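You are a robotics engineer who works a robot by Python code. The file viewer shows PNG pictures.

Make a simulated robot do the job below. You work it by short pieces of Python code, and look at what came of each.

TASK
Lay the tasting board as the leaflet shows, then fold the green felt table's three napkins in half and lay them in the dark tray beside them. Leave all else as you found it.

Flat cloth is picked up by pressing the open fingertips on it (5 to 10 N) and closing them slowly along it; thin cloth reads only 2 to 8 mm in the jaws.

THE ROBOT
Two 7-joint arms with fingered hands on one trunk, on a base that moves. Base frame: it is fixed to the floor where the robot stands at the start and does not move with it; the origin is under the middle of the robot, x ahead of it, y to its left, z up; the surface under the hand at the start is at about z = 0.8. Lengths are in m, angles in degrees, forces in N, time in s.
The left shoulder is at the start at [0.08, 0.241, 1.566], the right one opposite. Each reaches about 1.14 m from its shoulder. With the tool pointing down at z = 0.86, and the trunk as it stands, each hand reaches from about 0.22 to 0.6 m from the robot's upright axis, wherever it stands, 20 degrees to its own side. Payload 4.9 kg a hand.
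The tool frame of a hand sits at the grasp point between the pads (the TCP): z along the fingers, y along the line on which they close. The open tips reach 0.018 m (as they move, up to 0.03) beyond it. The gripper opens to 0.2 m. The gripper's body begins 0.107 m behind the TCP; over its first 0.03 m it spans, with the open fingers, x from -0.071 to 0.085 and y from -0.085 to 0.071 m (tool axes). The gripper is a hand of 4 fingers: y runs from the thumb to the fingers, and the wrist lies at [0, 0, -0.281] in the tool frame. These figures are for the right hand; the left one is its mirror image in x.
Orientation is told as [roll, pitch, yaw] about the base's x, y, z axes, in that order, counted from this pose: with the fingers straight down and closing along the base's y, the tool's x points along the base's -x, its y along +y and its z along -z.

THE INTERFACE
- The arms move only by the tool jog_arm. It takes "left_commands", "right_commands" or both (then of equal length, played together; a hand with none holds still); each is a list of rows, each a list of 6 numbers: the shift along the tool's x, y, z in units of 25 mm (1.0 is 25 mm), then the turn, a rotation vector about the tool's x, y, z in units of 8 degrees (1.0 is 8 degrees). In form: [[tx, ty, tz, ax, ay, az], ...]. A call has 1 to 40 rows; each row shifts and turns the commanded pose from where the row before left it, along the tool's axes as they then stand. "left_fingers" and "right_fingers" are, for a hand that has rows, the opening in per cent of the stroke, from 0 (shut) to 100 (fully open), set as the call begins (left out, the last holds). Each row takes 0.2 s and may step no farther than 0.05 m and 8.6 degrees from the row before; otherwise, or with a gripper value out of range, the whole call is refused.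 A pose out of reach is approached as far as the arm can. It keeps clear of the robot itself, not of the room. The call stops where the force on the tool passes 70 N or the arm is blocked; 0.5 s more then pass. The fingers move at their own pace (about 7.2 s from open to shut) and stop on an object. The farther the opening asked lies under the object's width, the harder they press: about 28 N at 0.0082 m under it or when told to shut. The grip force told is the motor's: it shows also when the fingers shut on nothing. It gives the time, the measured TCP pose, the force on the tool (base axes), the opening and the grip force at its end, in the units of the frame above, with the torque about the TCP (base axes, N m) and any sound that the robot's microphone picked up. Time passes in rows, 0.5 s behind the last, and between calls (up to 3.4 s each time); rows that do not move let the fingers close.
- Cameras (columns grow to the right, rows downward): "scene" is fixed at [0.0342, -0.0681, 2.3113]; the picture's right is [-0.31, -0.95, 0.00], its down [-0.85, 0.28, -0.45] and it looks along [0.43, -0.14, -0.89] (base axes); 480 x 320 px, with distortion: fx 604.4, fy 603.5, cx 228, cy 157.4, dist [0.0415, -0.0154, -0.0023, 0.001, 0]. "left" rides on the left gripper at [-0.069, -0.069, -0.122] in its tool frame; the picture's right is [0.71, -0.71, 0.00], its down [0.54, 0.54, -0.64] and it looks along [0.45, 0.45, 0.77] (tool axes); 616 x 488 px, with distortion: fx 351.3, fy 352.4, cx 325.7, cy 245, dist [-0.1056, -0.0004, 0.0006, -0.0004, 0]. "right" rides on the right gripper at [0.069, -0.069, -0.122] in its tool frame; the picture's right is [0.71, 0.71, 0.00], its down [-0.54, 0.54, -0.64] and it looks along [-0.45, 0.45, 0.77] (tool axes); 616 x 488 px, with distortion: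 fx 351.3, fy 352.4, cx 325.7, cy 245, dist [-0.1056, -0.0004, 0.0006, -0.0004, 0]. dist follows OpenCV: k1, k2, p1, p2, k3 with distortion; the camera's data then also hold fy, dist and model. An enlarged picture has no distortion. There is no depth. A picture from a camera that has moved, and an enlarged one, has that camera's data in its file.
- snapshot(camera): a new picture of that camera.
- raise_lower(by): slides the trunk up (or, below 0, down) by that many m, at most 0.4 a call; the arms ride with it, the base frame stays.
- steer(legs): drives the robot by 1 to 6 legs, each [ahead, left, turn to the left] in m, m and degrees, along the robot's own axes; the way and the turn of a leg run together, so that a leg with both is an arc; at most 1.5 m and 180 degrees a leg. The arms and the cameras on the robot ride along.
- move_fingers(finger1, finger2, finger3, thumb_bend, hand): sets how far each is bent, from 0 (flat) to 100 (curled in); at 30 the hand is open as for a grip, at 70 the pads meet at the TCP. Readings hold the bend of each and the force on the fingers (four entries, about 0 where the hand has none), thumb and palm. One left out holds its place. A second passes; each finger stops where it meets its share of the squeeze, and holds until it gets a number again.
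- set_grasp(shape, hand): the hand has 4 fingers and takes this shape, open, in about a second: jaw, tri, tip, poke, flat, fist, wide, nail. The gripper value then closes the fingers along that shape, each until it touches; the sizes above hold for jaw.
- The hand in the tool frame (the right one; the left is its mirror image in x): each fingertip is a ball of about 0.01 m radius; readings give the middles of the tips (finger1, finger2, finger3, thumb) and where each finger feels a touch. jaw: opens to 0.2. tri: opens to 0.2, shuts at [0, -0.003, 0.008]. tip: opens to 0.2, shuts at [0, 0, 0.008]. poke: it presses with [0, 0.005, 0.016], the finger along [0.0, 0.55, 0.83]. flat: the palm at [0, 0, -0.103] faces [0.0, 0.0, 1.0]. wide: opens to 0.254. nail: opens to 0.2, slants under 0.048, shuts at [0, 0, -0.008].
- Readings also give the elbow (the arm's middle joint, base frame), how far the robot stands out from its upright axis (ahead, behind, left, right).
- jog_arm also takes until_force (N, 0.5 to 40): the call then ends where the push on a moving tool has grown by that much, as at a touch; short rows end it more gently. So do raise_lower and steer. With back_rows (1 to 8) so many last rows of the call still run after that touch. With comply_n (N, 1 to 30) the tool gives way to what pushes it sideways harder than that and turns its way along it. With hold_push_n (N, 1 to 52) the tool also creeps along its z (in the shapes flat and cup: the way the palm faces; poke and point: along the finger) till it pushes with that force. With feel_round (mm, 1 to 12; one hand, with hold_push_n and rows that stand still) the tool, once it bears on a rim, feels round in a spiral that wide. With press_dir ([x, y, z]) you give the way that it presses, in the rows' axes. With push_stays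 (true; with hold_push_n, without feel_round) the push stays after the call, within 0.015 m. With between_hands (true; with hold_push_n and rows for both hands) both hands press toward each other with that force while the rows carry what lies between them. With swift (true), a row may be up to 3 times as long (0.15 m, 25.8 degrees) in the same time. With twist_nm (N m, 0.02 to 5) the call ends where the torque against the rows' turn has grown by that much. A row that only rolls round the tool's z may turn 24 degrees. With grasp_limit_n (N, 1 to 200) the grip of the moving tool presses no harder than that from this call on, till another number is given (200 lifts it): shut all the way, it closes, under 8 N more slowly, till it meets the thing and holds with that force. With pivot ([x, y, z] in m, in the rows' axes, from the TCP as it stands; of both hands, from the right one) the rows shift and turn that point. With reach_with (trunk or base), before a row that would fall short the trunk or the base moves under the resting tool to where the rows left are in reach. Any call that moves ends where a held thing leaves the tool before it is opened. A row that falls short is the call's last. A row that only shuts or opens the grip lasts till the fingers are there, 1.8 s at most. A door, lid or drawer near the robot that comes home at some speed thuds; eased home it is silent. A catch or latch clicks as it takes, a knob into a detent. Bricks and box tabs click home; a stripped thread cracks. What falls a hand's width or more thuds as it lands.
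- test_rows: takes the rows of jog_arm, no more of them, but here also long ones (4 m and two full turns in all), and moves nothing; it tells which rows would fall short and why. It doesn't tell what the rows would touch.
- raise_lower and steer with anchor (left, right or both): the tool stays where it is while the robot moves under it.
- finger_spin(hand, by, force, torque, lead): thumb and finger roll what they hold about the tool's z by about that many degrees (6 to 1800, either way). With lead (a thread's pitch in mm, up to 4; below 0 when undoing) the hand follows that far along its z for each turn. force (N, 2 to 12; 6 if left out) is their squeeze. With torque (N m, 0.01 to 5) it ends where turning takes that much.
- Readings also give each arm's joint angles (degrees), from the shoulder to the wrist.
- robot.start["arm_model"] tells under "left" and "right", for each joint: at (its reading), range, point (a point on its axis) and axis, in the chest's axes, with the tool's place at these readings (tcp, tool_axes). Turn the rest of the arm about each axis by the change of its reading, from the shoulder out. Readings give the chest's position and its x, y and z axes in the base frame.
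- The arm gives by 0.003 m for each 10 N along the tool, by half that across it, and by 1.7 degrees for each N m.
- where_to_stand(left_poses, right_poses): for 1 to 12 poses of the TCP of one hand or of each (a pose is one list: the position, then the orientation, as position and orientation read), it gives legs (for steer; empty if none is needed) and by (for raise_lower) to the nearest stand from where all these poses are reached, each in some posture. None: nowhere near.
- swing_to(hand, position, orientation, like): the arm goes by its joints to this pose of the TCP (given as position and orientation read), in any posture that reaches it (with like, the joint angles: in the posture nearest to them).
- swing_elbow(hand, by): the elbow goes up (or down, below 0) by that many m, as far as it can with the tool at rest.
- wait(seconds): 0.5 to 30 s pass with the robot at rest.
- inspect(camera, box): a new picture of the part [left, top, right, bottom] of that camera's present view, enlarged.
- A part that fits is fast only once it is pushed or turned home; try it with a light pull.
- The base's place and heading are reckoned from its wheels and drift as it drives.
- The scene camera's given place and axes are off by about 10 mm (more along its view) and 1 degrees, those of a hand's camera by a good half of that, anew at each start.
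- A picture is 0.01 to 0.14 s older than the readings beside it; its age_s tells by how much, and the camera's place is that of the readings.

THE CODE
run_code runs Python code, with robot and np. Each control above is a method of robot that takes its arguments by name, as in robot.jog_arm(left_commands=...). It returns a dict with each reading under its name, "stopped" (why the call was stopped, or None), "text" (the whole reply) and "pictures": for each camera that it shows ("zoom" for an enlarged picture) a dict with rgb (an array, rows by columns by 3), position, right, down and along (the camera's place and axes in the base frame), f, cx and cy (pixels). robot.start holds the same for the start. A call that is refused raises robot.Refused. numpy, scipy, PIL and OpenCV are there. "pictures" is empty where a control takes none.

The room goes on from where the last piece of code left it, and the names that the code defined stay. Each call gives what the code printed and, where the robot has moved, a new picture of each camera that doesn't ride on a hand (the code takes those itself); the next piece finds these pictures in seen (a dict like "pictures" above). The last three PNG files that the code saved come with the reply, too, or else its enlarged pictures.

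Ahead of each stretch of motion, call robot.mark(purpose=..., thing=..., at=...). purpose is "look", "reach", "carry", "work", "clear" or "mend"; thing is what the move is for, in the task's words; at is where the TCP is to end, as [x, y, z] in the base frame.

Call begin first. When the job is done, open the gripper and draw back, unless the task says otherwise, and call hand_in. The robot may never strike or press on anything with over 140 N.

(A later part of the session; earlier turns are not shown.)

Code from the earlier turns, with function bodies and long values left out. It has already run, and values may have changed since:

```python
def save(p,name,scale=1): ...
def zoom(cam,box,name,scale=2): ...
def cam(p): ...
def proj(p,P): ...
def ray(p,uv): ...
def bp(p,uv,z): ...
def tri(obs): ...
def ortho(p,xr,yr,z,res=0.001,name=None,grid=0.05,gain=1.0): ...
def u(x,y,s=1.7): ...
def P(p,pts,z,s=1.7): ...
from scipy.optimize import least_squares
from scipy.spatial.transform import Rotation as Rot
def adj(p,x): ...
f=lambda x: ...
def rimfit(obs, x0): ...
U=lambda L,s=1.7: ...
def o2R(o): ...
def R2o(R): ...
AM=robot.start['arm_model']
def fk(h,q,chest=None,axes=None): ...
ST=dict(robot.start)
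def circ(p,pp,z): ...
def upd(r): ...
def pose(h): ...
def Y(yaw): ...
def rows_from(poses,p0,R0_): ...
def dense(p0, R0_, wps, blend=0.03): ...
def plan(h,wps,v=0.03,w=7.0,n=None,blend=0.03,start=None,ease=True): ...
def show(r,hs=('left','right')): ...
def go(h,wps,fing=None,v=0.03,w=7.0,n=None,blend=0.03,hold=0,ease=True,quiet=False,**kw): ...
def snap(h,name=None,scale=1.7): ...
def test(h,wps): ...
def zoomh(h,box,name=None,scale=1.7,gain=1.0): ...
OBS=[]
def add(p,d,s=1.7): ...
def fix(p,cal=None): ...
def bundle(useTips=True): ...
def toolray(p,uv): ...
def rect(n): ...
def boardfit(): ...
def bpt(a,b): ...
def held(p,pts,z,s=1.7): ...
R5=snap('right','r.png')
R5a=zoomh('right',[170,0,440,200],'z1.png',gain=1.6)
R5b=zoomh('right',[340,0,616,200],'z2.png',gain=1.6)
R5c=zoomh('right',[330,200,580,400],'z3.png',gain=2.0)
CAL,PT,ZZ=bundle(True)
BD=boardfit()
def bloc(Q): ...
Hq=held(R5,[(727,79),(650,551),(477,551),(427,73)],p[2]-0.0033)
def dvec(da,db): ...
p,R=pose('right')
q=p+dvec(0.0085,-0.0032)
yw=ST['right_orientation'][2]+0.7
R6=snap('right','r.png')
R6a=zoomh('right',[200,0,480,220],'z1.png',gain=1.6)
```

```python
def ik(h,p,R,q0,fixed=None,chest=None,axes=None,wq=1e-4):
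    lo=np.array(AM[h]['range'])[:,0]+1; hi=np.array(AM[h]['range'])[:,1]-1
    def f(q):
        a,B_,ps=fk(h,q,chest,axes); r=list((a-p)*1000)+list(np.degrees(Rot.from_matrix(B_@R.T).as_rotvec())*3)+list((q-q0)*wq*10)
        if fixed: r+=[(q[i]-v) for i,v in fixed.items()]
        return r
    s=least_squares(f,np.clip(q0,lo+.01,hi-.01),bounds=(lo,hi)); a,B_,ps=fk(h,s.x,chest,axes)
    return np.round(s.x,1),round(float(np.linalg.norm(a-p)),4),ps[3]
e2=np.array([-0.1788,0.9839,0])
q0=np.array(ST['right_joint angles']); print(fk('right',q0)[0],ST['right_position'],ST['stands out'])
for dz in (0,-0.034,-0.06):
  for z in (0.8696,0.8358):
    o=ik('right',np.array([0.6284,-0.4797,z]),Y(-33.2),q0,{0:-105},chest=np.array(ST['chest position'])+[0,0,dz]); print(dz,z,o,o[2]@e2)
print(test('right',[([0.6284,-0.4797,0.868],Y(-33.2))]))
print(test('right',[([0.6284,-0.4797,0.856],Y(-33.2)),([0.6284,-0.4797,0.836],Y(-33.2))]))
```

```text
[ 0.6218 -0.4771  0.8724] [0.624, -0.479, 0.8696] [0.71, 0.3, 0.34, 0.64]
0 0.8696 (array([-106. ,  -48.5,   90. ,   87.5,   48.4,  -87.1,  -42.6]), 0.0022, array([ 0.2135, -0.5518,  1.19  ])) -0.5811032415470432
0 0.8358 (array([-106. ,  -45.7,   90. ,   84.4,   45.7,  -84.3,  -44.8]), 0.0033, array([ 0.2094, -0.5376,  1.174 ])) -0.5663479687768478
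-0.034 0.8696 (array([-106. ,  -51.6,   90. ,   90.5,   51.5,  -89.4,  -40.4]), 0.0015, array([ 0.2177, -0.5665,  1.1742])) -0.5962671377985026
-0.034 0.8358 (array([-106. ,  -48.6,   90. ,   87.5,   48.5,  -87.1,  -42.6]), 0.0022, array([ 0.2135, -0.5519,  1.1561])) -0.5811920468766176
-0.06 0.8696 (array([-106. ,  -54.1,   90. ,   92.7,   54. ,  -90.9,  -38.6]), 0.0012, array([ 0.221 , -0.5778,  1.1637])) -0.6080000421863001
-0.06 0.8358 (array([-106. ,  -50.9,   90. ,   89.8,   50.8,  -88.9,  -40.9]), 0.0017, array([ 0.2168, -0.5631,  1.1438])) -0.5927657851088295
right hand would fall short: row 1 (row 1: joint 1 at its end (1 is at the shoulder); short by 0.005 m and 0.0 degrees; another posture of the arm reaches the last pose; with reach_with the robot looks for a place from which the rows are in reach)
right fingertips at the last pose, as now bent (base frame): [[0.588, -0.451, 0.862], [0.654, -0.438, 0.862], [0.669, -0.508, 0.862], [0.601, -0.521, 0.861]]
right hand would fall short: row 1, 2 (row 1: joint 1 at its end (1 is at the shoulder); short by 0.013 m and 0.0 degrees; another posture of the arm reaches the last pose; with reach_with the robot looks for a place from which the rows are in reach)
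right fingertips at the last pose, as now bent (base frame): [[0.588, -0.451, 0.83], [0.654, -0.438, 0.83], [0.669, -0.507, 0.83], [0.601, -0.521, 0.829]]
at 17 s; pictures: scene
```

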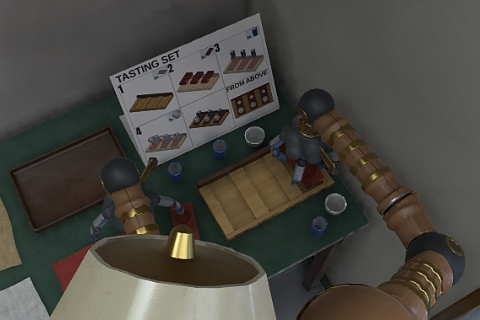

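```python
def lean(R,bearing,deg):
    # fingers point toward 'bearing' by deg (wrist goes the other way)
    b=np.radians(bearing); ax=np.array([np.sin(b),-np.cos(b),0]); return Rot.from_rotvec(ax*np.radians(deg)).as_matrix()@R
print(lean(Y(0),0,10)[:,2])
p,R=pose('right')
Hq=held(R6,[(727,79),(650,551),(477,551),(427,73)],p[2]-0.0033); print(bloc(p+Hq@R.T))
print(bloc(P(fix(R6a),[(228,140),(750,146)],ZZ[1])))
for d in (0.8,1.2,1.6):
    print(d,test('right',[([0.6278,-0.4798,0.869],lean(Y(-33.2),18,d))])[:150])
    print(d,test('right',[([0.6278,-0.4798,0.86],lean(Y(-33.2),18,d)),([0.6278,-0.4798,0.836],lean(Y(-33.2),18,d))])[:150])
```

```text
[ 0.1736  0.     -0.9848]
[[-0.0756 -0.0745]
 [ 0.0672 -0.0742]
 [ 0.0673 -0.1326]
 [-0.0761 -0.1315]]
[[-0.0741 -0.1365]
 [-0.0739 -0.0727]]
0.8 every row is in reach
right fingertips at the last pose, as now bent (base frame): [[0.587, -0.451, 0.862], [0.653, -0.438, 0.863], [0.668, -0.508, 0.
0.8 right hand would fall short: row 1, 2 (row 1: joint 1 at its end (1 is at the shoulder); short by 0.005 m and 0.0 degrees; another posture of the arm 
1.2 every row is in reach
right fingertips at the last pose, as now bent (base frame): [[0.587, -0.451, 0.862], [0.653, -0.438, 0.864], [0.668, -0.508, 0.
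1.2 right hand would fall short: row 2 (row 2: joint 1 at its end (1 is at the shoulder); short by 0.012 m and 0.0 degrees; another posture of the arm rea
1.6 every row is in reach
right fingertips at the last pose, as now bent (base frame): [[0.587, -0.451, 0.862], [0.653, -0.438, 0.864], [0.668, -0.508, 0.
1.6 every row is in reach
right fingertips at the last pose, as now bent (base frame): [[0.587, -0.451, 0.829], [0.653, -0.438, 0.831], [0.668, -0.508, 0.
at 17 s; pictures: scene
```

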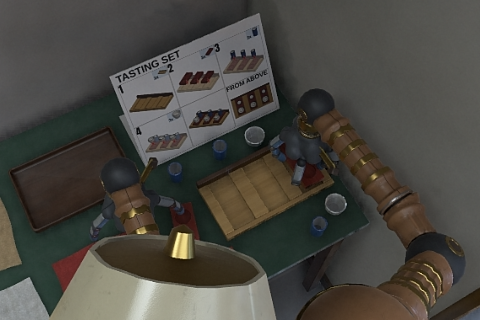

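```python
r=go('right',[([0.6281,-0.4795,0.8696],lean(Y(-33.3),18,0.95))],n=2)
p,R=pose('right')
print(bloc(p+Hq@R.T))
assert abs(bloc(p+Hq@R.T)[:,0].mean())<0.0022
r=upd(robot.raise_lower(by=float(0.8358-p[2]),anchor='left',until_force=6)); show(r)
R7=snap('right','r.png'); p,R=pose('right'); print(bloc(p+Hq@R.T),(p+Hq@R.T)[:,2])
```

```text
t 18.0 stopped None chest z 1.4864
right [0.6281, -0.4793, 0.8696] [0.8, -0.4, -33.3] F [-1.3, 0.2, -1.0] w 0.0816 g 12.0 elbow [0.213, -0.549, 1.188]
   q [-106.3, -48.0, 90.8, 87.8, 48.0, -88.2, -42.6] ff [13.6, 12.5, 12.0, 0.1, 14.0, 0.0] tips [[0.0496, 0.0022, 0.0072], [0.0029, 0.0495, 0.0072], [-0.0488, -0.0011, 0.0064], [-0.0002, -0.0487, 0.0082]]
  + right_touch [[0.0444, -0.0025, 0.0069], [-0.0031, 0.044, 0.007], [-0.0441, 0.0031, 0.0071], [0.0045, -0.0439, 0.0076]]
  + right joints allow a turn about the tool's z of [210.0, -130.0]
[[-0.0716 -0.0755]
 [ 0.0712 -0.0753]
 [ 0.0713 -0.1337]
 [-0.0721 -0.1325]]
t 20.8 stopped the force on the tool changed by as much as was asked; the commanded pose is now the measured one chest z 1.4539
left [0.5871, -0.0229, 0.8833] [0.3, 0.1, -0.2] F [0.8, 0.4, -0.3] w 0.1999 g 0.1 elbow [0.172, -0.043, 1.118]
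   q [-79.9, 40.5, 80.4, 96.2, -40.8, -100.9, 83.0] ff [0.0, 0.0, 0.1, 0.1, 0.0, 0.0] tips [[-0.1104, 0.0002, 0.0076], [0.0002, 0.1097, 0.0069], [0.1104, 0.0007, 0.0078], [0.0002, -0.1103, 0.0087]]
right [0.628, -0.4799, 0.8392] [0.6, -0.3, -33.3] F [-0.4, 0.8, -0.5] w 0.0818 g 11.9 elbow [0.214, -0.552, 1.159]
   q [-106.4, -48.7, 90.3, 87.9, 48.6, -88.1, -42.1] ff [14.1, 12.4, 11.6, 0.0, 16.5, 0.0] tips [[0.0496, 0.0022, 0.0072], [0.0029, 0.0495, 0.0072], [-0.0488, -0.0011, 0.0064], [-0.0002, -0.0487, 0.0082]]
  + right_touch [[0.0449, -0.0023, 0.0068], [-0.0028, 0.045, 0.0072], [-0.0442, 0.0039, 0.0066], [0.0051, -0.0444, 0.0093]]
[[-0.0719 -0.0761]
 [ 0.0709 -0.0758]
 [ 0.071  -0.1342]
 [-0.0723 -0.1331]] [0.8354 0.8367 0.8364 0.8352]
at 21 s; pictures: scene, r.png
```

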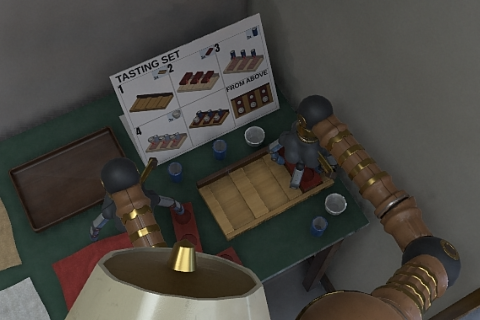

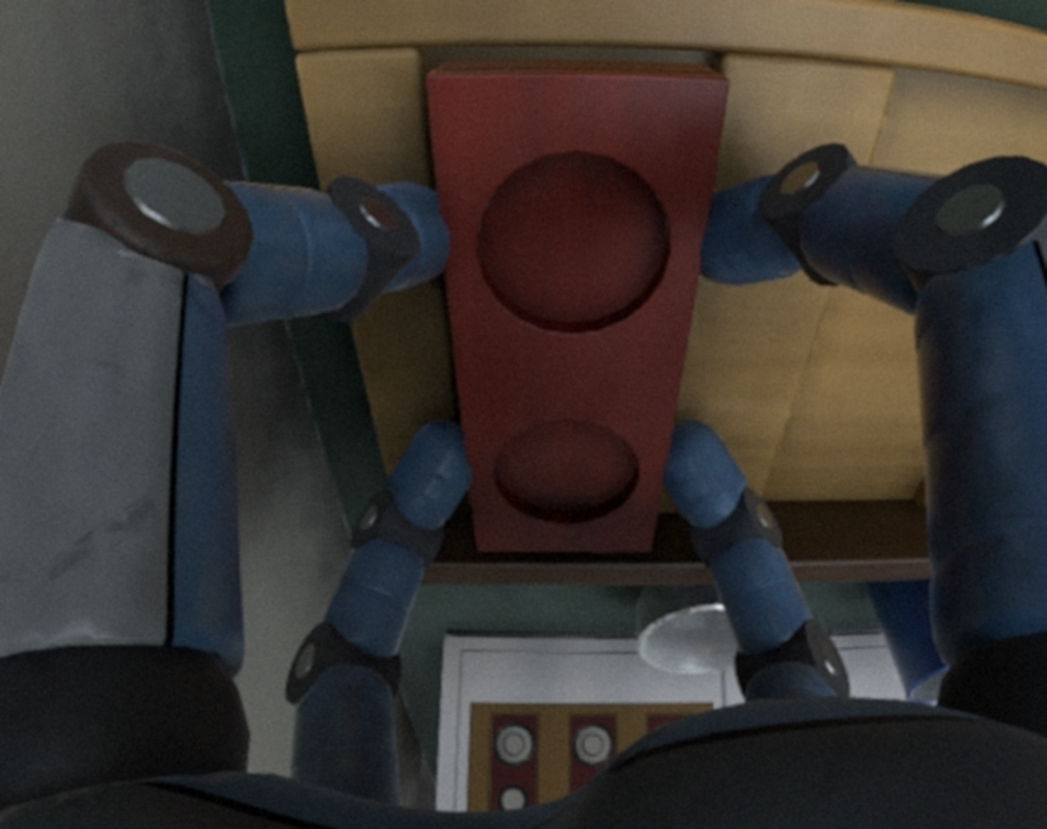

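```python
R7a=zoomh('right',[215,0,455,190],'z1.png',gain=1.8)
R7b=zoomh('right',[230,230,450,400],'z2.png',gain=2.5)
S2=zoomh('scene',[265,115,345,200],'z3.png',2.5,gain=1.6)
print(bloc(P(fix(R7),[(420,47),(728,55)],ZZ[1])),bloc(P(fix(R7),[(440,62),(708,65)],ZZ[1])))
```

```text
[[-0.0745 -0.1373]
 [-0.0736 -0.0717]] [[-0.0714 -0.1333]
 [-0.0714 -0.0757]]
at 21 s; pictures: z1.png, z2.png, z3.png
```

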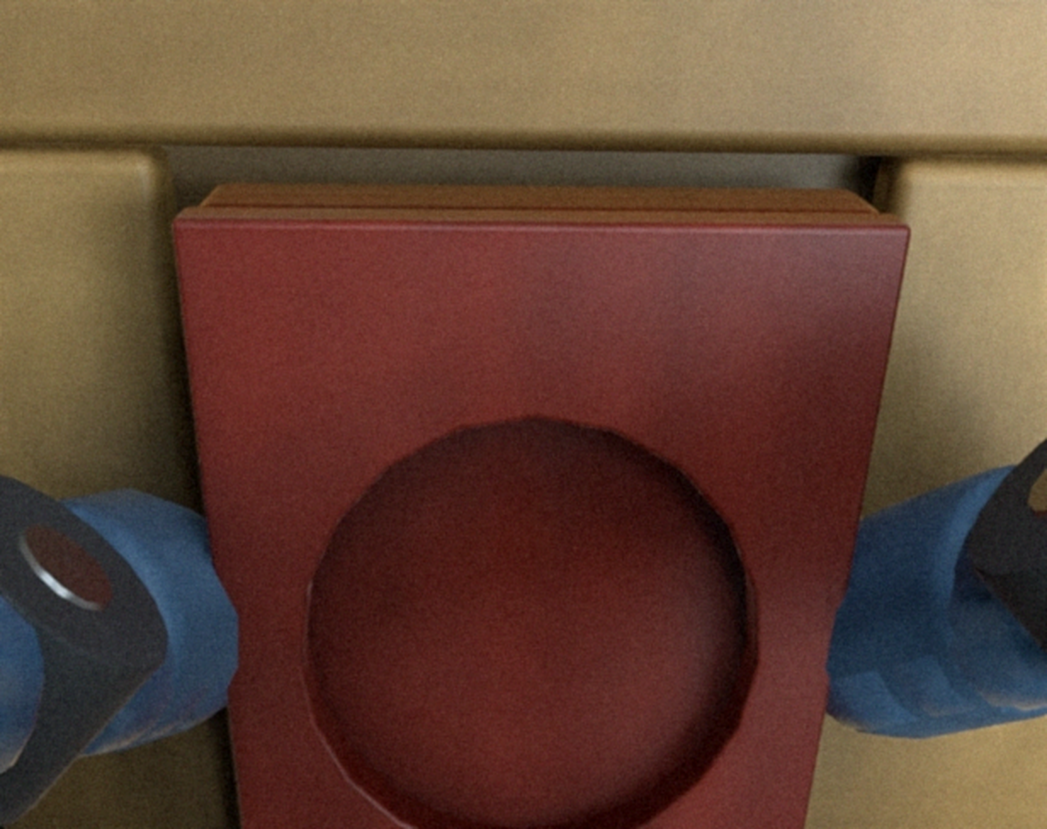

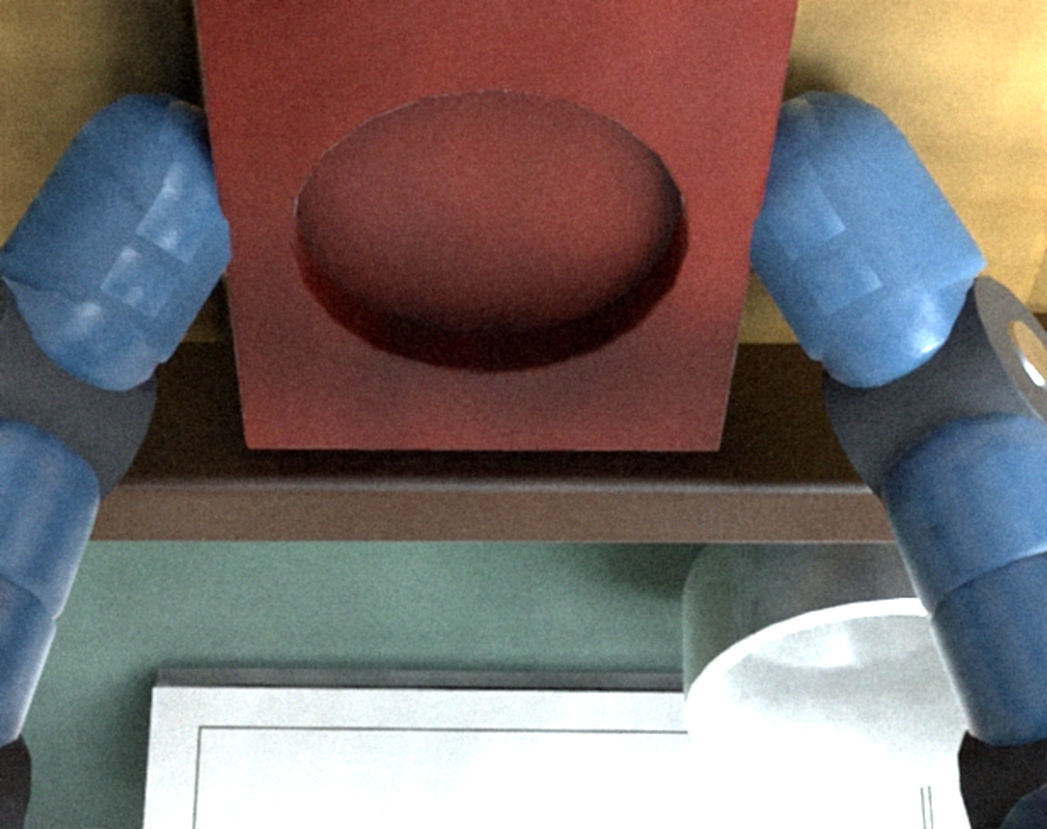

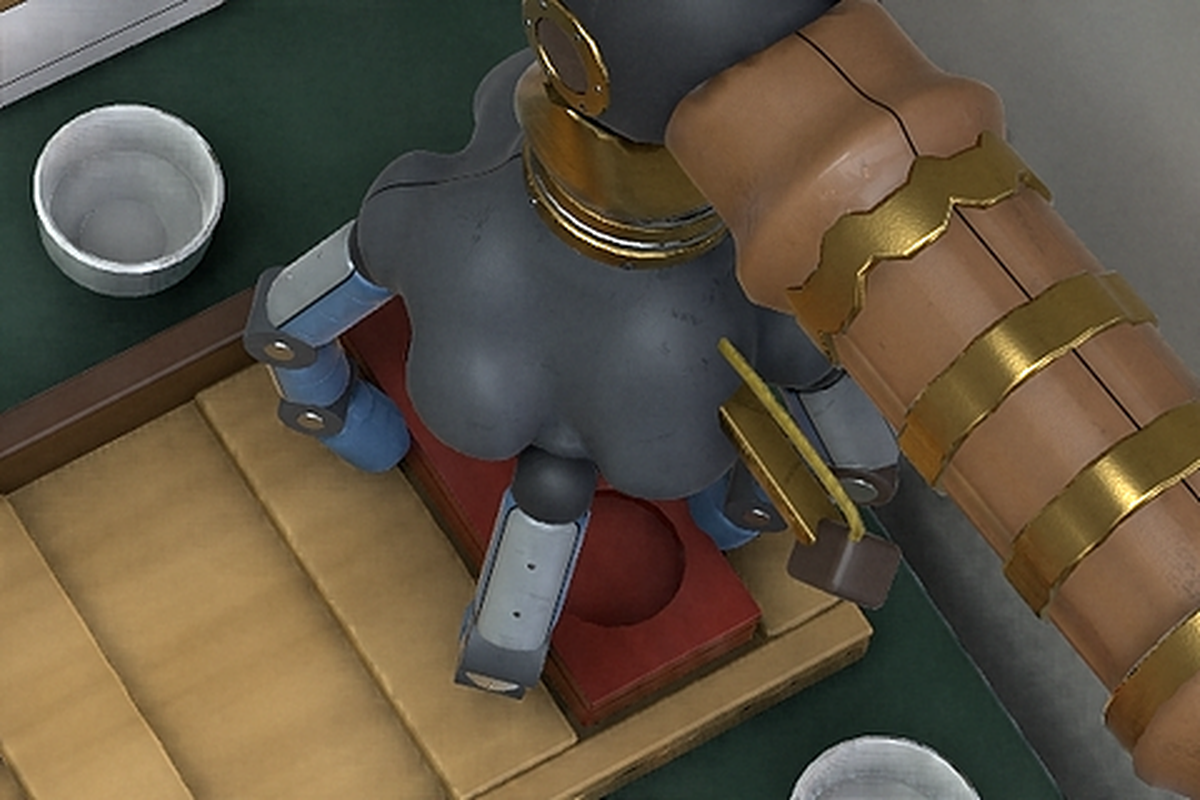

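```python
p,R=pose('right')
r=go('right',[(p+[0,0,-0.003],R)],n=2,hold=2)
```

```text
t 21.6 stopped None chest z 1.454
right [0.6274, -0.4803, 0.8388] [0.4, -0.3, -33.3] F [0.9, 1.8, 6.8] w 0.082 g 12.1 elbow [0.215, -0.552, 1.159]
   q [-106.4, -48.7, 90.3, 87.8, 48.6, -88.1, -42.2] ff [17.4, 12.5, 11.7, 0.0, 21.1, 0.0] tips [[0.0497, 0.0027, 0.0064], [0.0026, 0.0498, 0.0068], [-0.0488, -0.0011, 0.0064], [-0.0002, -0.0487, 0.0082]]
  + left_mean force [0.83, 0.43, -0.27]
  + right_mean force [0.94, 1.47, 6.51]
  + right_touch [[0.046, -0.0015, 0.0089], [-0.003, 0.0442, 0.0073], [-0.0439, 0.0042, 0.0069], [0.005, -0.0456, 0.0101]]
  + right joints allow a turn about the tool's z of [0.0, 0.0]
at 22 s; pictures: scene
```

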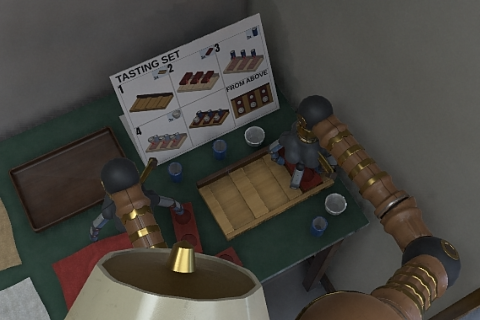

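```python
robot.mark(purpose='clear',thing='red holder',at=[0.627,-0.48,0.89])
r=upd(robot.jog_arm(right_commands=[[0,0,-0.002/0.025,0,0,0]]+[[0.]*6]*3,right_fingers=50)); show(r,('right',))
r=upd(robot.raise_lower(by=0.05,anchor='left')); show(r)
R8=snap('right','r.png')
```

```text
t 22.9 stopped None chest z 1.4538
right [0.6274, -0.4807, 0.8393] [0.6, -0.3, -33.4] F [-0.1, 0.7, 2.3] w 0.1044 g 3.6 elbow [0.213, -0.549, 1.155]
   q [-106.3, -48.0, 91.2, 87.8, 48.0, -88.7, -42.7] ff [1.7, 0.0, 0.1, 0.1, 1.3, 0.0] tips [[0.0616, -0.0009, 0.0074], [0.0006, 0.0602, 0.0078], [-0.0589, 0.0004, 0.0084], [0.0003, -0.0625, 0.008]]
  + left_mean force [1.29, -0.01, -0.37]
  + right_mean force [0.12, 0.58, 2.16]
  + right_touch [[0.0632, -0.0018, 0.0192], None, None, [0.0027, -0.0666, 0.0191]]
  + right joints allow a turn about the tool's z of [0.0, 0.0]
t 23.8 stopped the held thing left the tool; the commanded pose is now the measured one chest z 1.4562
left [0.5874, -0.0226, 0.8831] [0.3, 0.1, -0.2] F [1.3, 0.7, 0.4] w 0.1999 g 0.0 elbow [0.172, -0.042, 1.12]
   q [-79.9, 40.3, 80.5, 96.1, -40.6, -100.7, 83.0] ff [0.0, 0.0, 0.0, 0.0, 0.0, 0.0] tips [[-0.1104, 0.0002, 0.0076], [0.0002, 0.1097, 0.0069], [0.1104, 0.0007, 0.0078], [0.0002, -0.1103, 0.0087]]
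right [0.6271, -0.4804, 0.843] [0.7, -0.4, -33.4] F [-0.4, -0.6, -1.0] w 0.1006 g 0.0 elbow [0.212, -0.549, 1.158]
   q [-106.0, -48.0, 91.1, 88.3, 48.0, -88.7, -42.6] ff [0.0, 0.1, 0.0, 0.0, 0.1, 0.0] tips [[0.0614, -0.0001, 0.0082], [-0.0008, 0.0606, 0.0096], [-0.0613, 0.0001, 0.0082], [-0.0002, -0.0602, 0.0079]]
at 24 s; pictures: scene, r.png
```

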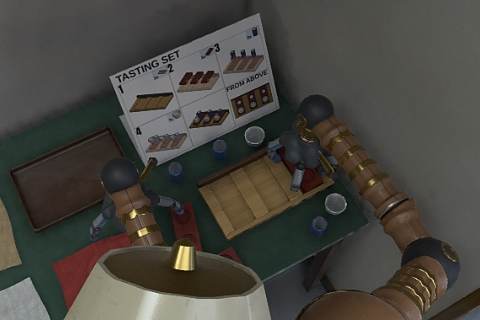

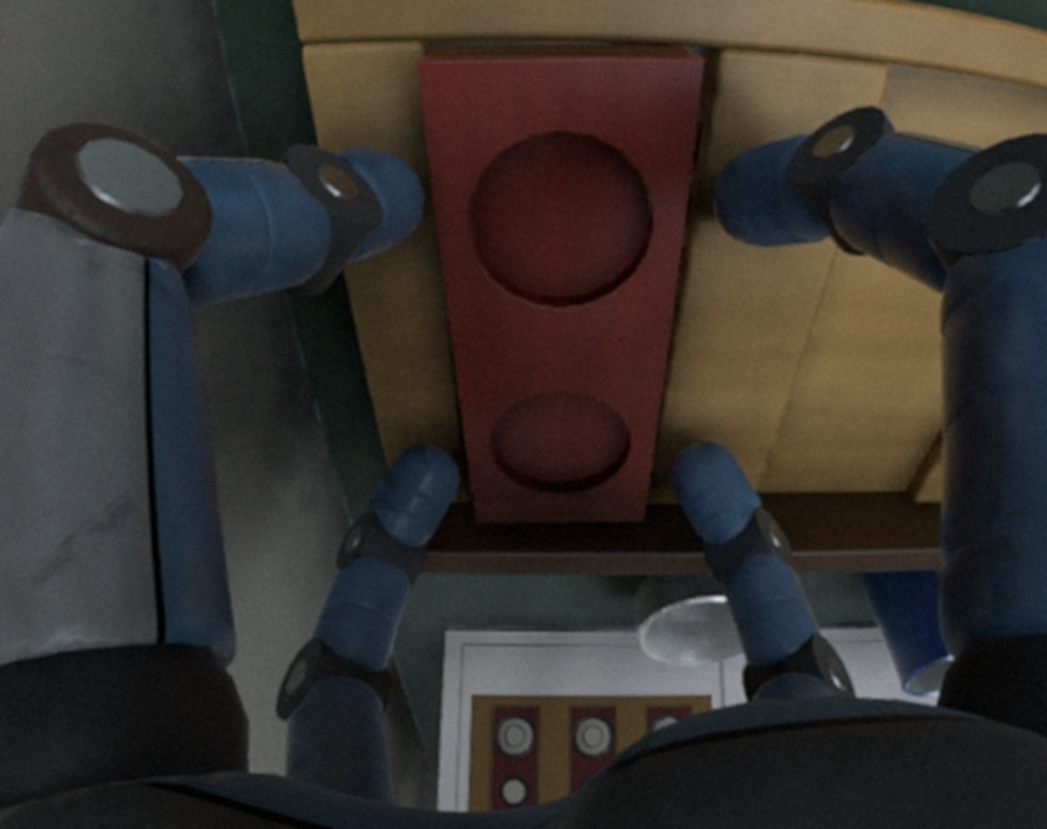

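```python
for z in (0.828,0.83,0.832,0.835):
    Q=P(fix(R8),[(703,57),(646,521),(476,523),(420,59)],z); print(z,bloc(Q).ravel(),np.linalg.norm(Q-np.roll(Q,1,0),axis=1))
print(bloc(P(fix(R8),[(423,41),(722,48),(303,42),(888,64)],ZZ[1])))
print(rect('B').mean(0), rect('C').mean(0))
q0=np.array(ST['right_joint angles'])
ch=np.array(ST['chest position'])
for cz in (1.456,1.506,1.55):
  for tgt,yw in (([0.43,-0.17,0.92],56),([0.43,-0.17,0.825],56),([0.47,-0.30,0.92],10),([0.5,-0.35,0.93],10)):
    for q2 in (-5,-15):
        o=ik('right',np.array(tgt),Y(yw),q0,{1:q2},chest=[ch[0],ch[1],cz]); print(cz,tgt,o)
```

```text
0.828 [-0.0748 -0.079   0.0698 -0.0761  0.0707 -0.1361 -0.074  -0.1365] [0.0576 0.1446 0.06   0.1447]
0.83 [-0.0751 -0.0794  0.0674 -0.0766  0.0682 -0.1357 -0.0743 -0.1362] [0.0567 0.1425 0.0591 0.1426]
0.832 [-0.0754 -0.0799  0.065  -0.0771  0.0658 -0.1353 -0.0746 -0.1358] [0.0559 0.1404 0.0582 0.1404]
0.835 [-0.0758 -0.0806  0.0613 -0.0779  0.0621 -0.1347 -0.0751 -0.1352] [0.0546 0.1372 0.0569 0.1372]
[[-0.0761 -0.1375]
 [-0.0753 -0.0726]
 [-0.0771 -0.164 ]
 [-0.0746 -0.0336]]
[ 0.4306 -0.1695  0.818 ] [ 0.5543 -0.1345  0.818 ]
1.456 [0.43, -0.17, 0.92] (array([ -82.6,  -22.4,   59.1,  131.9,   21.8, -114. , -109.8]), 0.0053, array([ 0.0969, -0.3951,  1.0342]))
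1.456 [0.43, -0.17, 0.92] (array([ -91.5,  -26.5,   64.5,  131.1,   26.7, -114. , -103.8]), 0.003, array([ 0.1235, -0.4237,  1.0476]))
1.456 [0.43, -0.17, 0.825] (array([ -11.5,  -11. ,    0. ,  120.3,   -0. , -109.6, -134.5]), 0.0008, array([ 0.0376, -0.25  ,  1.009 ]))
1.456 [0.43, -0.17, 0.825] (array([ -56.6,  -15. ,   37.1,  120.6,    9.4, -108.2, -122.6]), 0.0, array([ 0.0559, -0.3249,  1.0154]))
1.456 [0.47, -0.3, 0.92] (array([ -74.9,  -21.3,   71.4,  127.2,   23.1, -114. ,  -83.9]), 0.0052, array([ 0.0799, -0.3963,  1.0344]))
1.456 [0.47, -0.3, 0.92] (array([ -81.6,  -25.7,   74.7,  126.4,   27.8, -114. ,  -78.3]), 0.0029, array([ 0.094, -0.429,  1.048]))
1.456 [0.5, -0.35, 0.93] (array([ -83.7,  -22.9,   85.3,  122.9,   26.2, -114. ,  -88.1]), 0.0053, array([ 0.1036, -0.4155,  1.0425]))
1.456 [0.5, -0.35, 0.93] (array([ -87.4,  -27. ,   86. ,  122. ,   30.4, -114. ,  -83.5]), 0.0031, array([ 0.1134, -0.443 ,  1.0559]))
1.506 [0.43, -0.17, 0.92] (array([ -11.1,  -10.5,   -0.3,  126. ,   -0.1, -114. , -134.6]), 0.0021, array([ 0.0409, -0.2488,  1.0587]))
1.506 [0.43, -0.17, 0.92] (array([ -68. ,  -15.7,   47.6,  125.6,   12.6, -114. , -119.2]), 0.0003, array([ 0.0743, -0.3398,  1.0678]))
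1.506 [0.43, -0.17, 0.825] (array([ -11.5,  -12.1,   -0. ,  114.2,   -0. , -102.6, -134.5]), 0.0009, array([ 0.0293, -0.2516,  1.06  ]))
1.506 [0.43, -0.17, 0.825] (array([ -49.2,  -15. ,   30.1,  114.6,    7.6, -101.3, -124.5]), 0.0, array([ 0.0439, -0.3161,  1.0647]))
1.506 [0.47, -0.3, 0.92] (array([ -28.6,   -7.1,   34.3,  121.6,    4.4, -114. , -103.6]), 0.0021, array([ 0.0735, -0.2719,  1.0579]))
1.506 [0.47, -0.3, 0.92] (array([ -68.2,  -15. ,   66.6,  120.8,   15. , -114. ,  -91.5]), 0.0, array([ 0.0793, -0.3479,  1.0696]))
1.506 [0.5, -0.35, 0.93] (array([ -73.4,   -8.5,   82.4,  117.6,    9.4, -114. , -104.7]), 0.0028, array([ 0.1032, -0.3107,  1.0627]))
1.506 [0.5, -0.35, 0.93] (array([ -82.5,  -16.2,   85.9,  116.8,   17.8, -114. ,  -95.6]), 0.0005, array([ 0.1061, -0.3675,  1.0756]))
1.55 [0.43, -0.17, 0.92] (array([ -11.5,  -10.9,    0. ,  120.4,   -0. , -109.8, -134.5]), 0.0008, array([ 0.0378, -0.2499,  1.103 ]))
1.55 [0.43, -0.17, 0.92] (array([ -56.8,  -15. ,   37.3,  120.7,    9.5, -108.4, -122.5]), 0.0, array([ 0.0562, -0.3251,  1.1094]))
1.55 [0.43, -0.17, 0.825] (array([ -11.5,  -12.4,   -0. ,  108.4,   -0. ,  -96.4, -134.5]), 0.0009, array([ 0.0269, -0.2521,  1.1043]))
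1.55 [0.43, -0.17, 0.825] (array([ -47.1,  -15. ,   27.7,  108.7,    6.9,  -95.3, -125.1]), 0.0, array([ 0.0406, -0.3131,  1.1084]))
1.55 [0.47, -0.3, 0.92] (array([   8.6,   -6.4,    0.1,  116.1,   -0. , -109.7, -108.6]), 0.0002, array([ 0.0725, -0.2398,  1.1009]))
1.55 [0.47, -0.3, 0.92] (array([ -61.4,  -15. ,   59.3,  116.2,   13.5, -107.9,  -92.7]), 0.0, array([ 0.0668, -0.3418,  1.1124]))
1.55 [0.5, -0.35, 0.93] (array([ -64.1,   -5. ,   74.9,  112.2,    5.1, -110.7, -109. ]), 0.0, array([ 0.1048, -0.284 ,  1.1034]))
1.55 [0.5, -0.35, 0.93] (array([ -76.9,  -15. ,   79.9,  112.1,   15.6, -108.7,  -97.5]), 0.0, array([ 0.0962, -0.3562,  1.116 ]))
at 24 s; pictures: none, as the robot has not moved
```

```python
robot.mark(purpose='clear',thing='red holder',at=[0.627,-0.48,0.92])
r=upd(robot.raise_lower(by=0.08)); show(r)
R9=snap('right','r.png')
robot.mark(purpose='clear',thing='napkins',at=[0.45,0.30,1.0])
r=go('left',[([0.45,0.30,1.0],Y(-79.7))],fing=40,v=0.035)
L2=snap('left','l.png')
def simswing(h,q1):
    q0=np.array(ST[h+'_joint angles'])
    for s in np.linspace(0,1,9):
        a,B_,ps=fk(h,q0+(np.array(q1)-q0)*s); print(round(s,2),a,np.round(R2o(B_),1),'elbow',ps[3])
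qB=ik('right',np.array([0.4306,-0.1695,0.91]),Y(56.3),np.array([-11,-11,0,120,0,-110,-134.]),{2:0}); print(qB)
simswing('right',qB[0])
```

```text
t 25.3 stopped None chest z 1.5363
left [0.5873, -0.0224, 0.9624] [0.3, 0.1, -0.2] F [1.7, -0.6, -0.3] w 0.1999 g 0.0 elbow [0.172, -0.041, 1.199]
   q [-79.9, 40.2, 80.5, 96.0, -40.5, -100.6, 83.1] ff [0.0, 0.0, 0.1, 0.0, 0.0, 0.1] tips [[-0.1104, 0.0002, 0.0076], [0.0002, 0.1097, 0.0069], [0.1104, 0.0007, 0.0078], [0.0002, -0.1103, 0.0087]]
right [0.6269, -0.4801, 0.9222] [0.7, -0.4, -33.3] F [-0.4, 0.0, -1.0] w 0.0994 g 0.1 elbow [0.212, -0.549, 1.238]
   q [-106.0, -48.0, 91.0, 88.3, 48.0, -88.6, -42.6] ff [0.1, 0.0, 0.1, 0.0, 0.0, 0.1] tips [[0.0597, -0.0008, 0.0083], [-0.0001, 0.0595, 0.0091], [-0.0597, 0.0008, 0.0075], [-0.0002, -0.0602, 0.0079]]
t 29.3 stopped None chest z 1.5371
left [0.449, 0.3007, 1.0007] [0.1, -0.2, -79.7] F [0.2, 0.3, -0.9] w 0.0787 g 0.1 elbow [0.201, -0.02, 1.192]
   q [-72.8, 41.3, 110.0, 128.5, -40.0, -107.1, -46.5] ff [0.0, 0.1, 0.0, 0.0, 0.0, 0.0] tips [[-0.0483, 0.0003, 0.0077], [0.0, 0.0481, 0.0082], [0.0492, 0.0001, 0.0076], [-0.0007, -0.05, 0.0077]]
  + left joints allow a turn about the tool's z of [140.0, -270.0]
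(array([ -11.4,  -11.1,   -0. ,  120.9,    0. , -109.7, -134.9]), 0.0, array([ 0.036 , -0.2494,  1.0905]))
0.0 [ 0.6247 -0.4782  0.926 ] [  0.7  -0.6 -33.4] elbow [ 0.2126 -0.5487  1.2386]
0.12 [ 0.5161 -0.4831  0.8583] [ -4.5   5.  -22.7] elbow [ 0.1437 -0.5382  1.2072]
0.25 [ 0.4238 -0.4549  0.8114] [ -5.1  11.1 -11.3] elbow [ 0.0835 -0.5111  1.1791]
0.38 [ 0.3576 -0.4027  0.7847] [-1.9 15.2  1.1] elbow [ 0.0362 -0.4709  1.1547]
0.5 [ 0.3224 -0.3383  0.7775] [ 3.  15.9 13.9] elbow [ 0.0048 -0.4225  1.1341]
0.62 [ 0.3182 -0.2737  0.7884] [ 6.9 13.1 26.2] elbow [-0.0097 -0.3711  1.1174]
0.75 [ 0.3404 -0.2195  0.8157] [ 8.   8.2 37.2] elbow [-0.0077 -0.3221  1.1047]
0.88 [ 0.3813 -0.1835  0.8573] [ 5.5  3.2 47.1] elbow [ 0.0088 -0.2802  1.0958]
1.0 [ 0.4311 -0.1697  0.9103] [-0.  -0.  56.3] elbow [ 0.0363 -0.2493  1.0905]
at 29 s; pictures: scene, r.png, l.png
```

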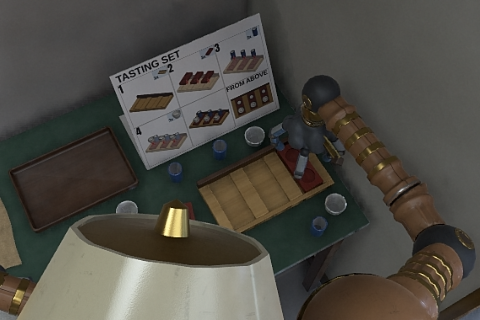

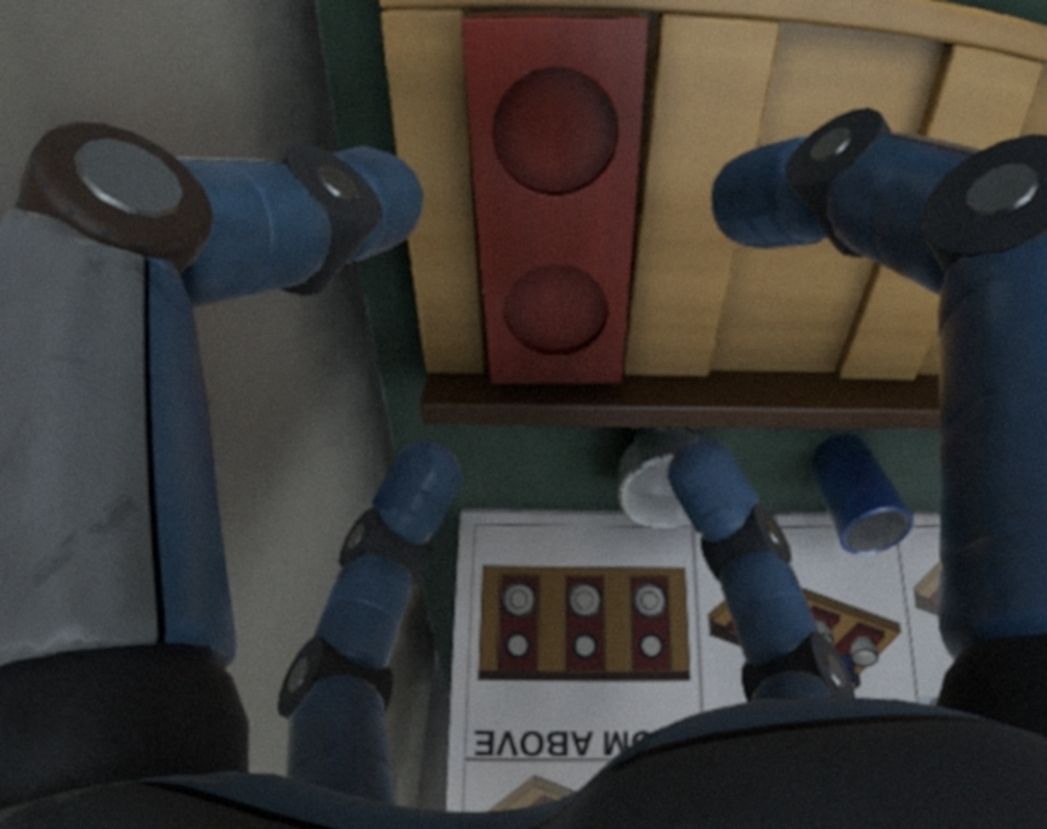

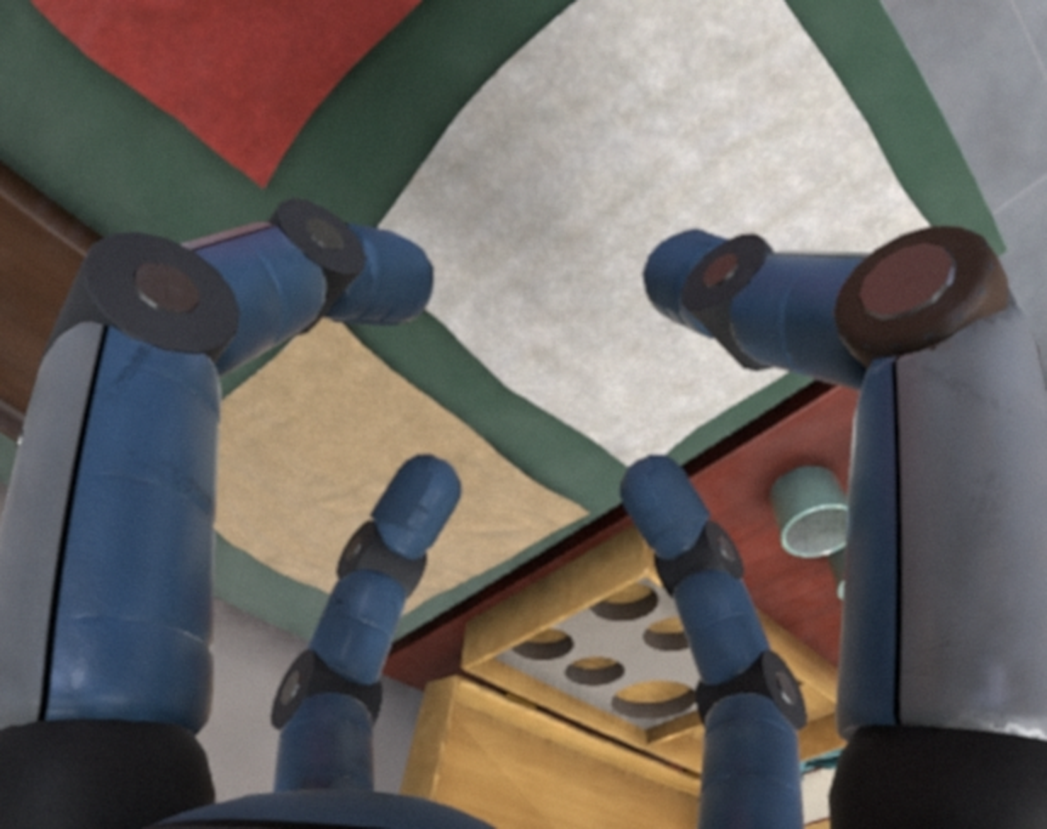

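```python
Q=rect('B'); Bc=Q.mean(0); aB=np.degrees(np.arctan2(*((Q[1]-Q[0])+(Q[2]-Q[3]))[1::-1])); print(Bc,aB)
robot.mark(purpose='reach',thing='red holder',at=[float(Bc[0]),float(Bc[1]),0.8225])
r=go('right',[([0.52,-0.31,0.915],Y(-33.5)),([Bc[0],Bc[1],0.885],Y(aB-135))],fing=52,v=0.035,blend=0.08)
r=upd(robot.swing_elbow(hand='right',by=-0.2)); show(r,('right',))
R10=snap('right','r.png')
```

```text
[ 0.4306 -0.1695  0.818 ] 101.02159801370345
t 32.3 stopped None chest z 1.5372
right [0.431, -0.1687, 0.8855] [0.0, 0.1, -34.1] F [0.4, -0.1, -1.4] w 0.103 g 0.0 elbow [0.127, -0.452, 1.144]
   q [-93.3, -31.4, 55.9, 118.3, 25.8, -98.4, -10.1] ff [0.1, 0.0, 0.1, 0.0, 0.0, 0.0] tips [[0.0622, 0.0004, 0.0092], [0.0005, 0.0622, 0.0095], [-0.0606, -0.0005, 0.0077], [0.0, -0.0623, 0.008]]
  + right joints allow a turn about the tool's z of [210.0, -170.0]
t 34.2 stopped None chest z 1.5364
right [0.4312, -0.1685, 0.8856] [0.2, 0.2, -34.0] F [-0.4, 0.2, -2.2] w 0.103 g 0.1 elbow [0.055, -0.335, 1.098]
   q [-59.6, -16.2, 38.5, 118.3, 10.5, -105.1, -31.0] ff [0.1, 0.1, 0.0, 0.1, 0.0, 0.0] tips [[0.0622, 0.0004, 0.0092], [0.0005, 0.0622, 0.0095], [-0.0606, -0.0005, 0.0077], [0.0, -0.0623, 0.008]]
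  + right hand out of reach, approached as far as the arm can row 1
at 34 s; pictures: scene, r.png
```

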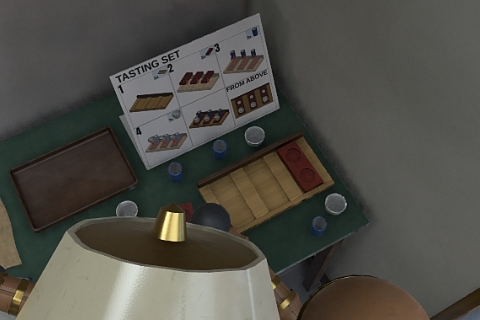

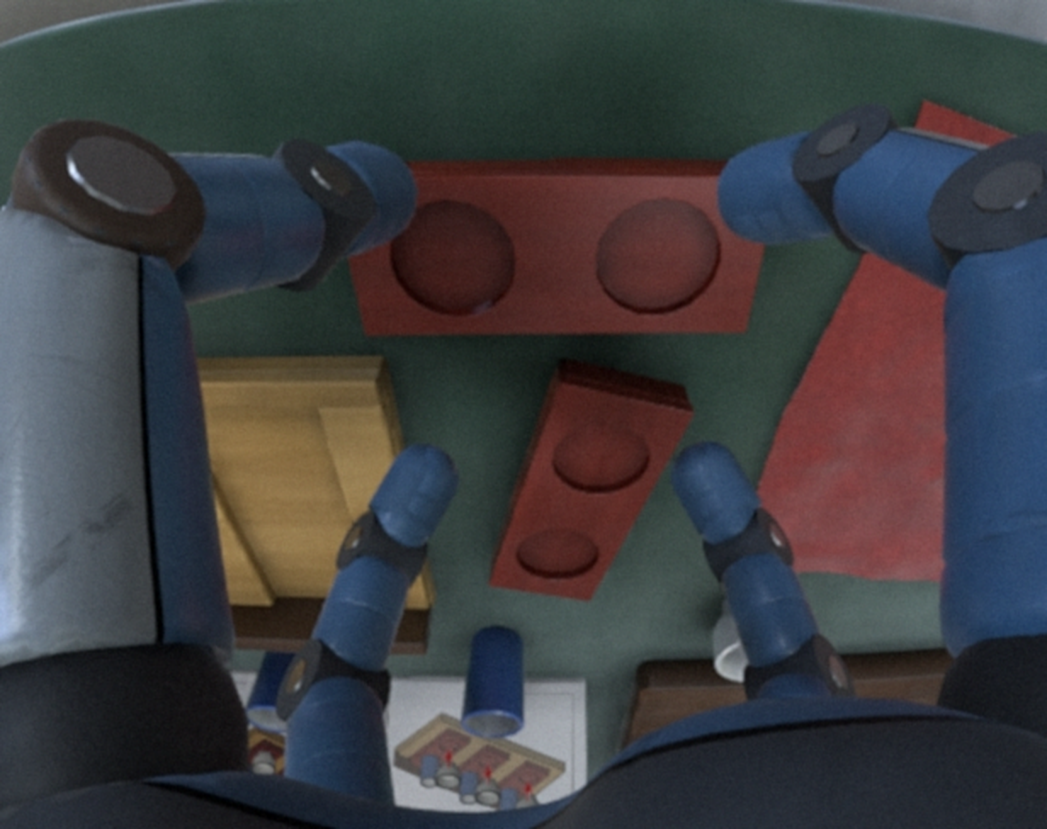

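```python
add(R10,dict(hB3=(365,335),hB2=(746,333),hC3=(557,381),hC2=(693,410),hC1=(590,600),hC0=(491,586),bLnr=(319,407),bLfr=(272,605),tN1=(923,100)))
print(P(fix(R10),[(365,335),(746,333),(557,381),(693,410),(590,600),(491,586)],ZZ[0]), [PT[k] for k in ('hB3','hB2','hC3','hC2','hC1','hC0')])
print(bloc(P(fix(R10),[(319,407),(272,605)],ZZ[1])))
def testp(h,wps,**k):
    rows=plan(h,wps,**k); return robot.test_rows(**{h+'_commands':rows})['text'].split('\n')[0][:400]
pm=bpt(0,0)
print(testp('right',[([Bc[0],Bc[1],0.8225],Y(-34)),([Bc[0],Bc[1],0.88],Y(-34)),([pm[0],pm[1],0.88],Y(56.3)),([pm[0],pm[1],0.839],Y(56.3))],v=0.035))
print(testp('right',[([Bc[0],Bc[1],0.8225],Y(-34)),([Bc[0],Bc[1],0.88],Y(-34)),([0.6,-0.2,0.88],Y(0)),([pm[0],pm[1],0.88],Y(56.3)),([pm[0],pm[1],0.839],Y(56.3))],v=0.035))
pl=bpt(0,BD[5])
print(testp('right',[([Bc[0],Bc[1],0.8225],Y(-34)),([Bc[0],Bc[1],0.88],Y(-34)),([pl[0],pl[1],0.88],Y(56.3)),([pl[0],pl[1],0.839],Y(56.3))],v=0.035))
print(testp('right',[([0.554,-0.135,0.88],Y(-34)),([0.754,-0.393,0.9],Y(-34)),([0.754,-0.393,0.84],Y(-34))],v=0.035))
```

```text
[[ 0.4735 -0.2341  0.818 ]
 [ 0.4461 -0.0942  0.818 ]
 [ 0.4813 -0.1595  0.818 ]
 [ 0.4853 -0.1017  0.818 ]
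 [ 0.6266 -0.112   0.818 ]
 [ 0.6232 -0.1682  0.818 ]] [array([ 0.4723, -0.2333,  0.818 ]), array([ 0.4453, -0.0941,  0.818 ]), array([ 0.4809, -0.1591,  0.818 ]), array([ 0.4856, -0.0999,  0.818 ]), array([ 0.628 , -0.1105,  0.818 ]), array([ 0.6226, -0.1687,  0.818 ])]
[[-0.0723  0.1384]
 [ 0.0747  0.0698]]
every row is in reach
every row is in reach
every row is in reach
every row is in reach
at 34 s; pictures: scene
```

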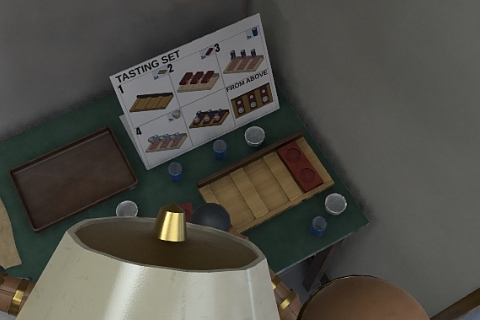

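```python
OBS[:]=[(p_,('bD1fl' if (p_ is R10 and k=='bLfr') else k),uv) for p_,k,uv in OBS]
r=go('right',[([Bc[0]+0.0005,Bc[1],0.8228],Y(aB-135))],v=0.014)
r=go('right',None,fing=30,hold=4,grasp_limit_n=12)
R11=snap('right','r.png')
```

```text
t 35.9 stopped None chest z 1.5364
right [0.4306, -0.1701, 0.8226] [0.0, 0.2, -34.0] F [-1.1, 0.4, -0.6] w 0.103 g 0.1 elbow [0.05, -0.339, 1.099]
   q [-59.1, -17.1, 36.4, 110.4, 10.2, -96.4, -30.9] ff [0.0, 0.0, 0.0, 0.0, 0.1, 0.1] tips [[0.0622, 0.0004, 0.0092], [0.0005, 0.0622, 0.0095], [-0.0606, -0.0005, 0.0077], [0.0, -0.0623, 0.008]]
  + right joints allow a turn about the tool's z of [210.0, -170.0]
t 37.7 stopped None chest z 1.5364
right [0.431, -0.1696, 0.8231] [-0.4, 0.1, -34.0] F [-0.3, -0.1, -0.2] w 0.082 g 12.7 elbow [0.051, -0.337, 1.099]
   q [-59.2, -16.8, 36.4, 110.3, 9.7, -96.8, -30.9] ff [10.4, 10.5, 11.2, 0.0, 11.2, 0.0] tips [[0.0484, -0.0031, 0.0066], [-0.0029, 0.0482, 0.0069], [-0.0497, 0.0028, 0.0074], [0.0001, -0.0493, 0.0068]]
  + left_mean force [-0.62, 0.03, 0.1]
  + right_mean force [-0.69, 0.01, -0.32]
  + right_touch [[0.0429, 0.002, 0.0065], [0.0027, 0.0431, 0.0069], [-0.0458, -0.0022, 0.0068], [-0.0049, -0.0451, 0.0084]]
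  + right joints allow a turn about the tool's z of [210.0, -170.0]
at 38 s; pictures: scene, r.png
```

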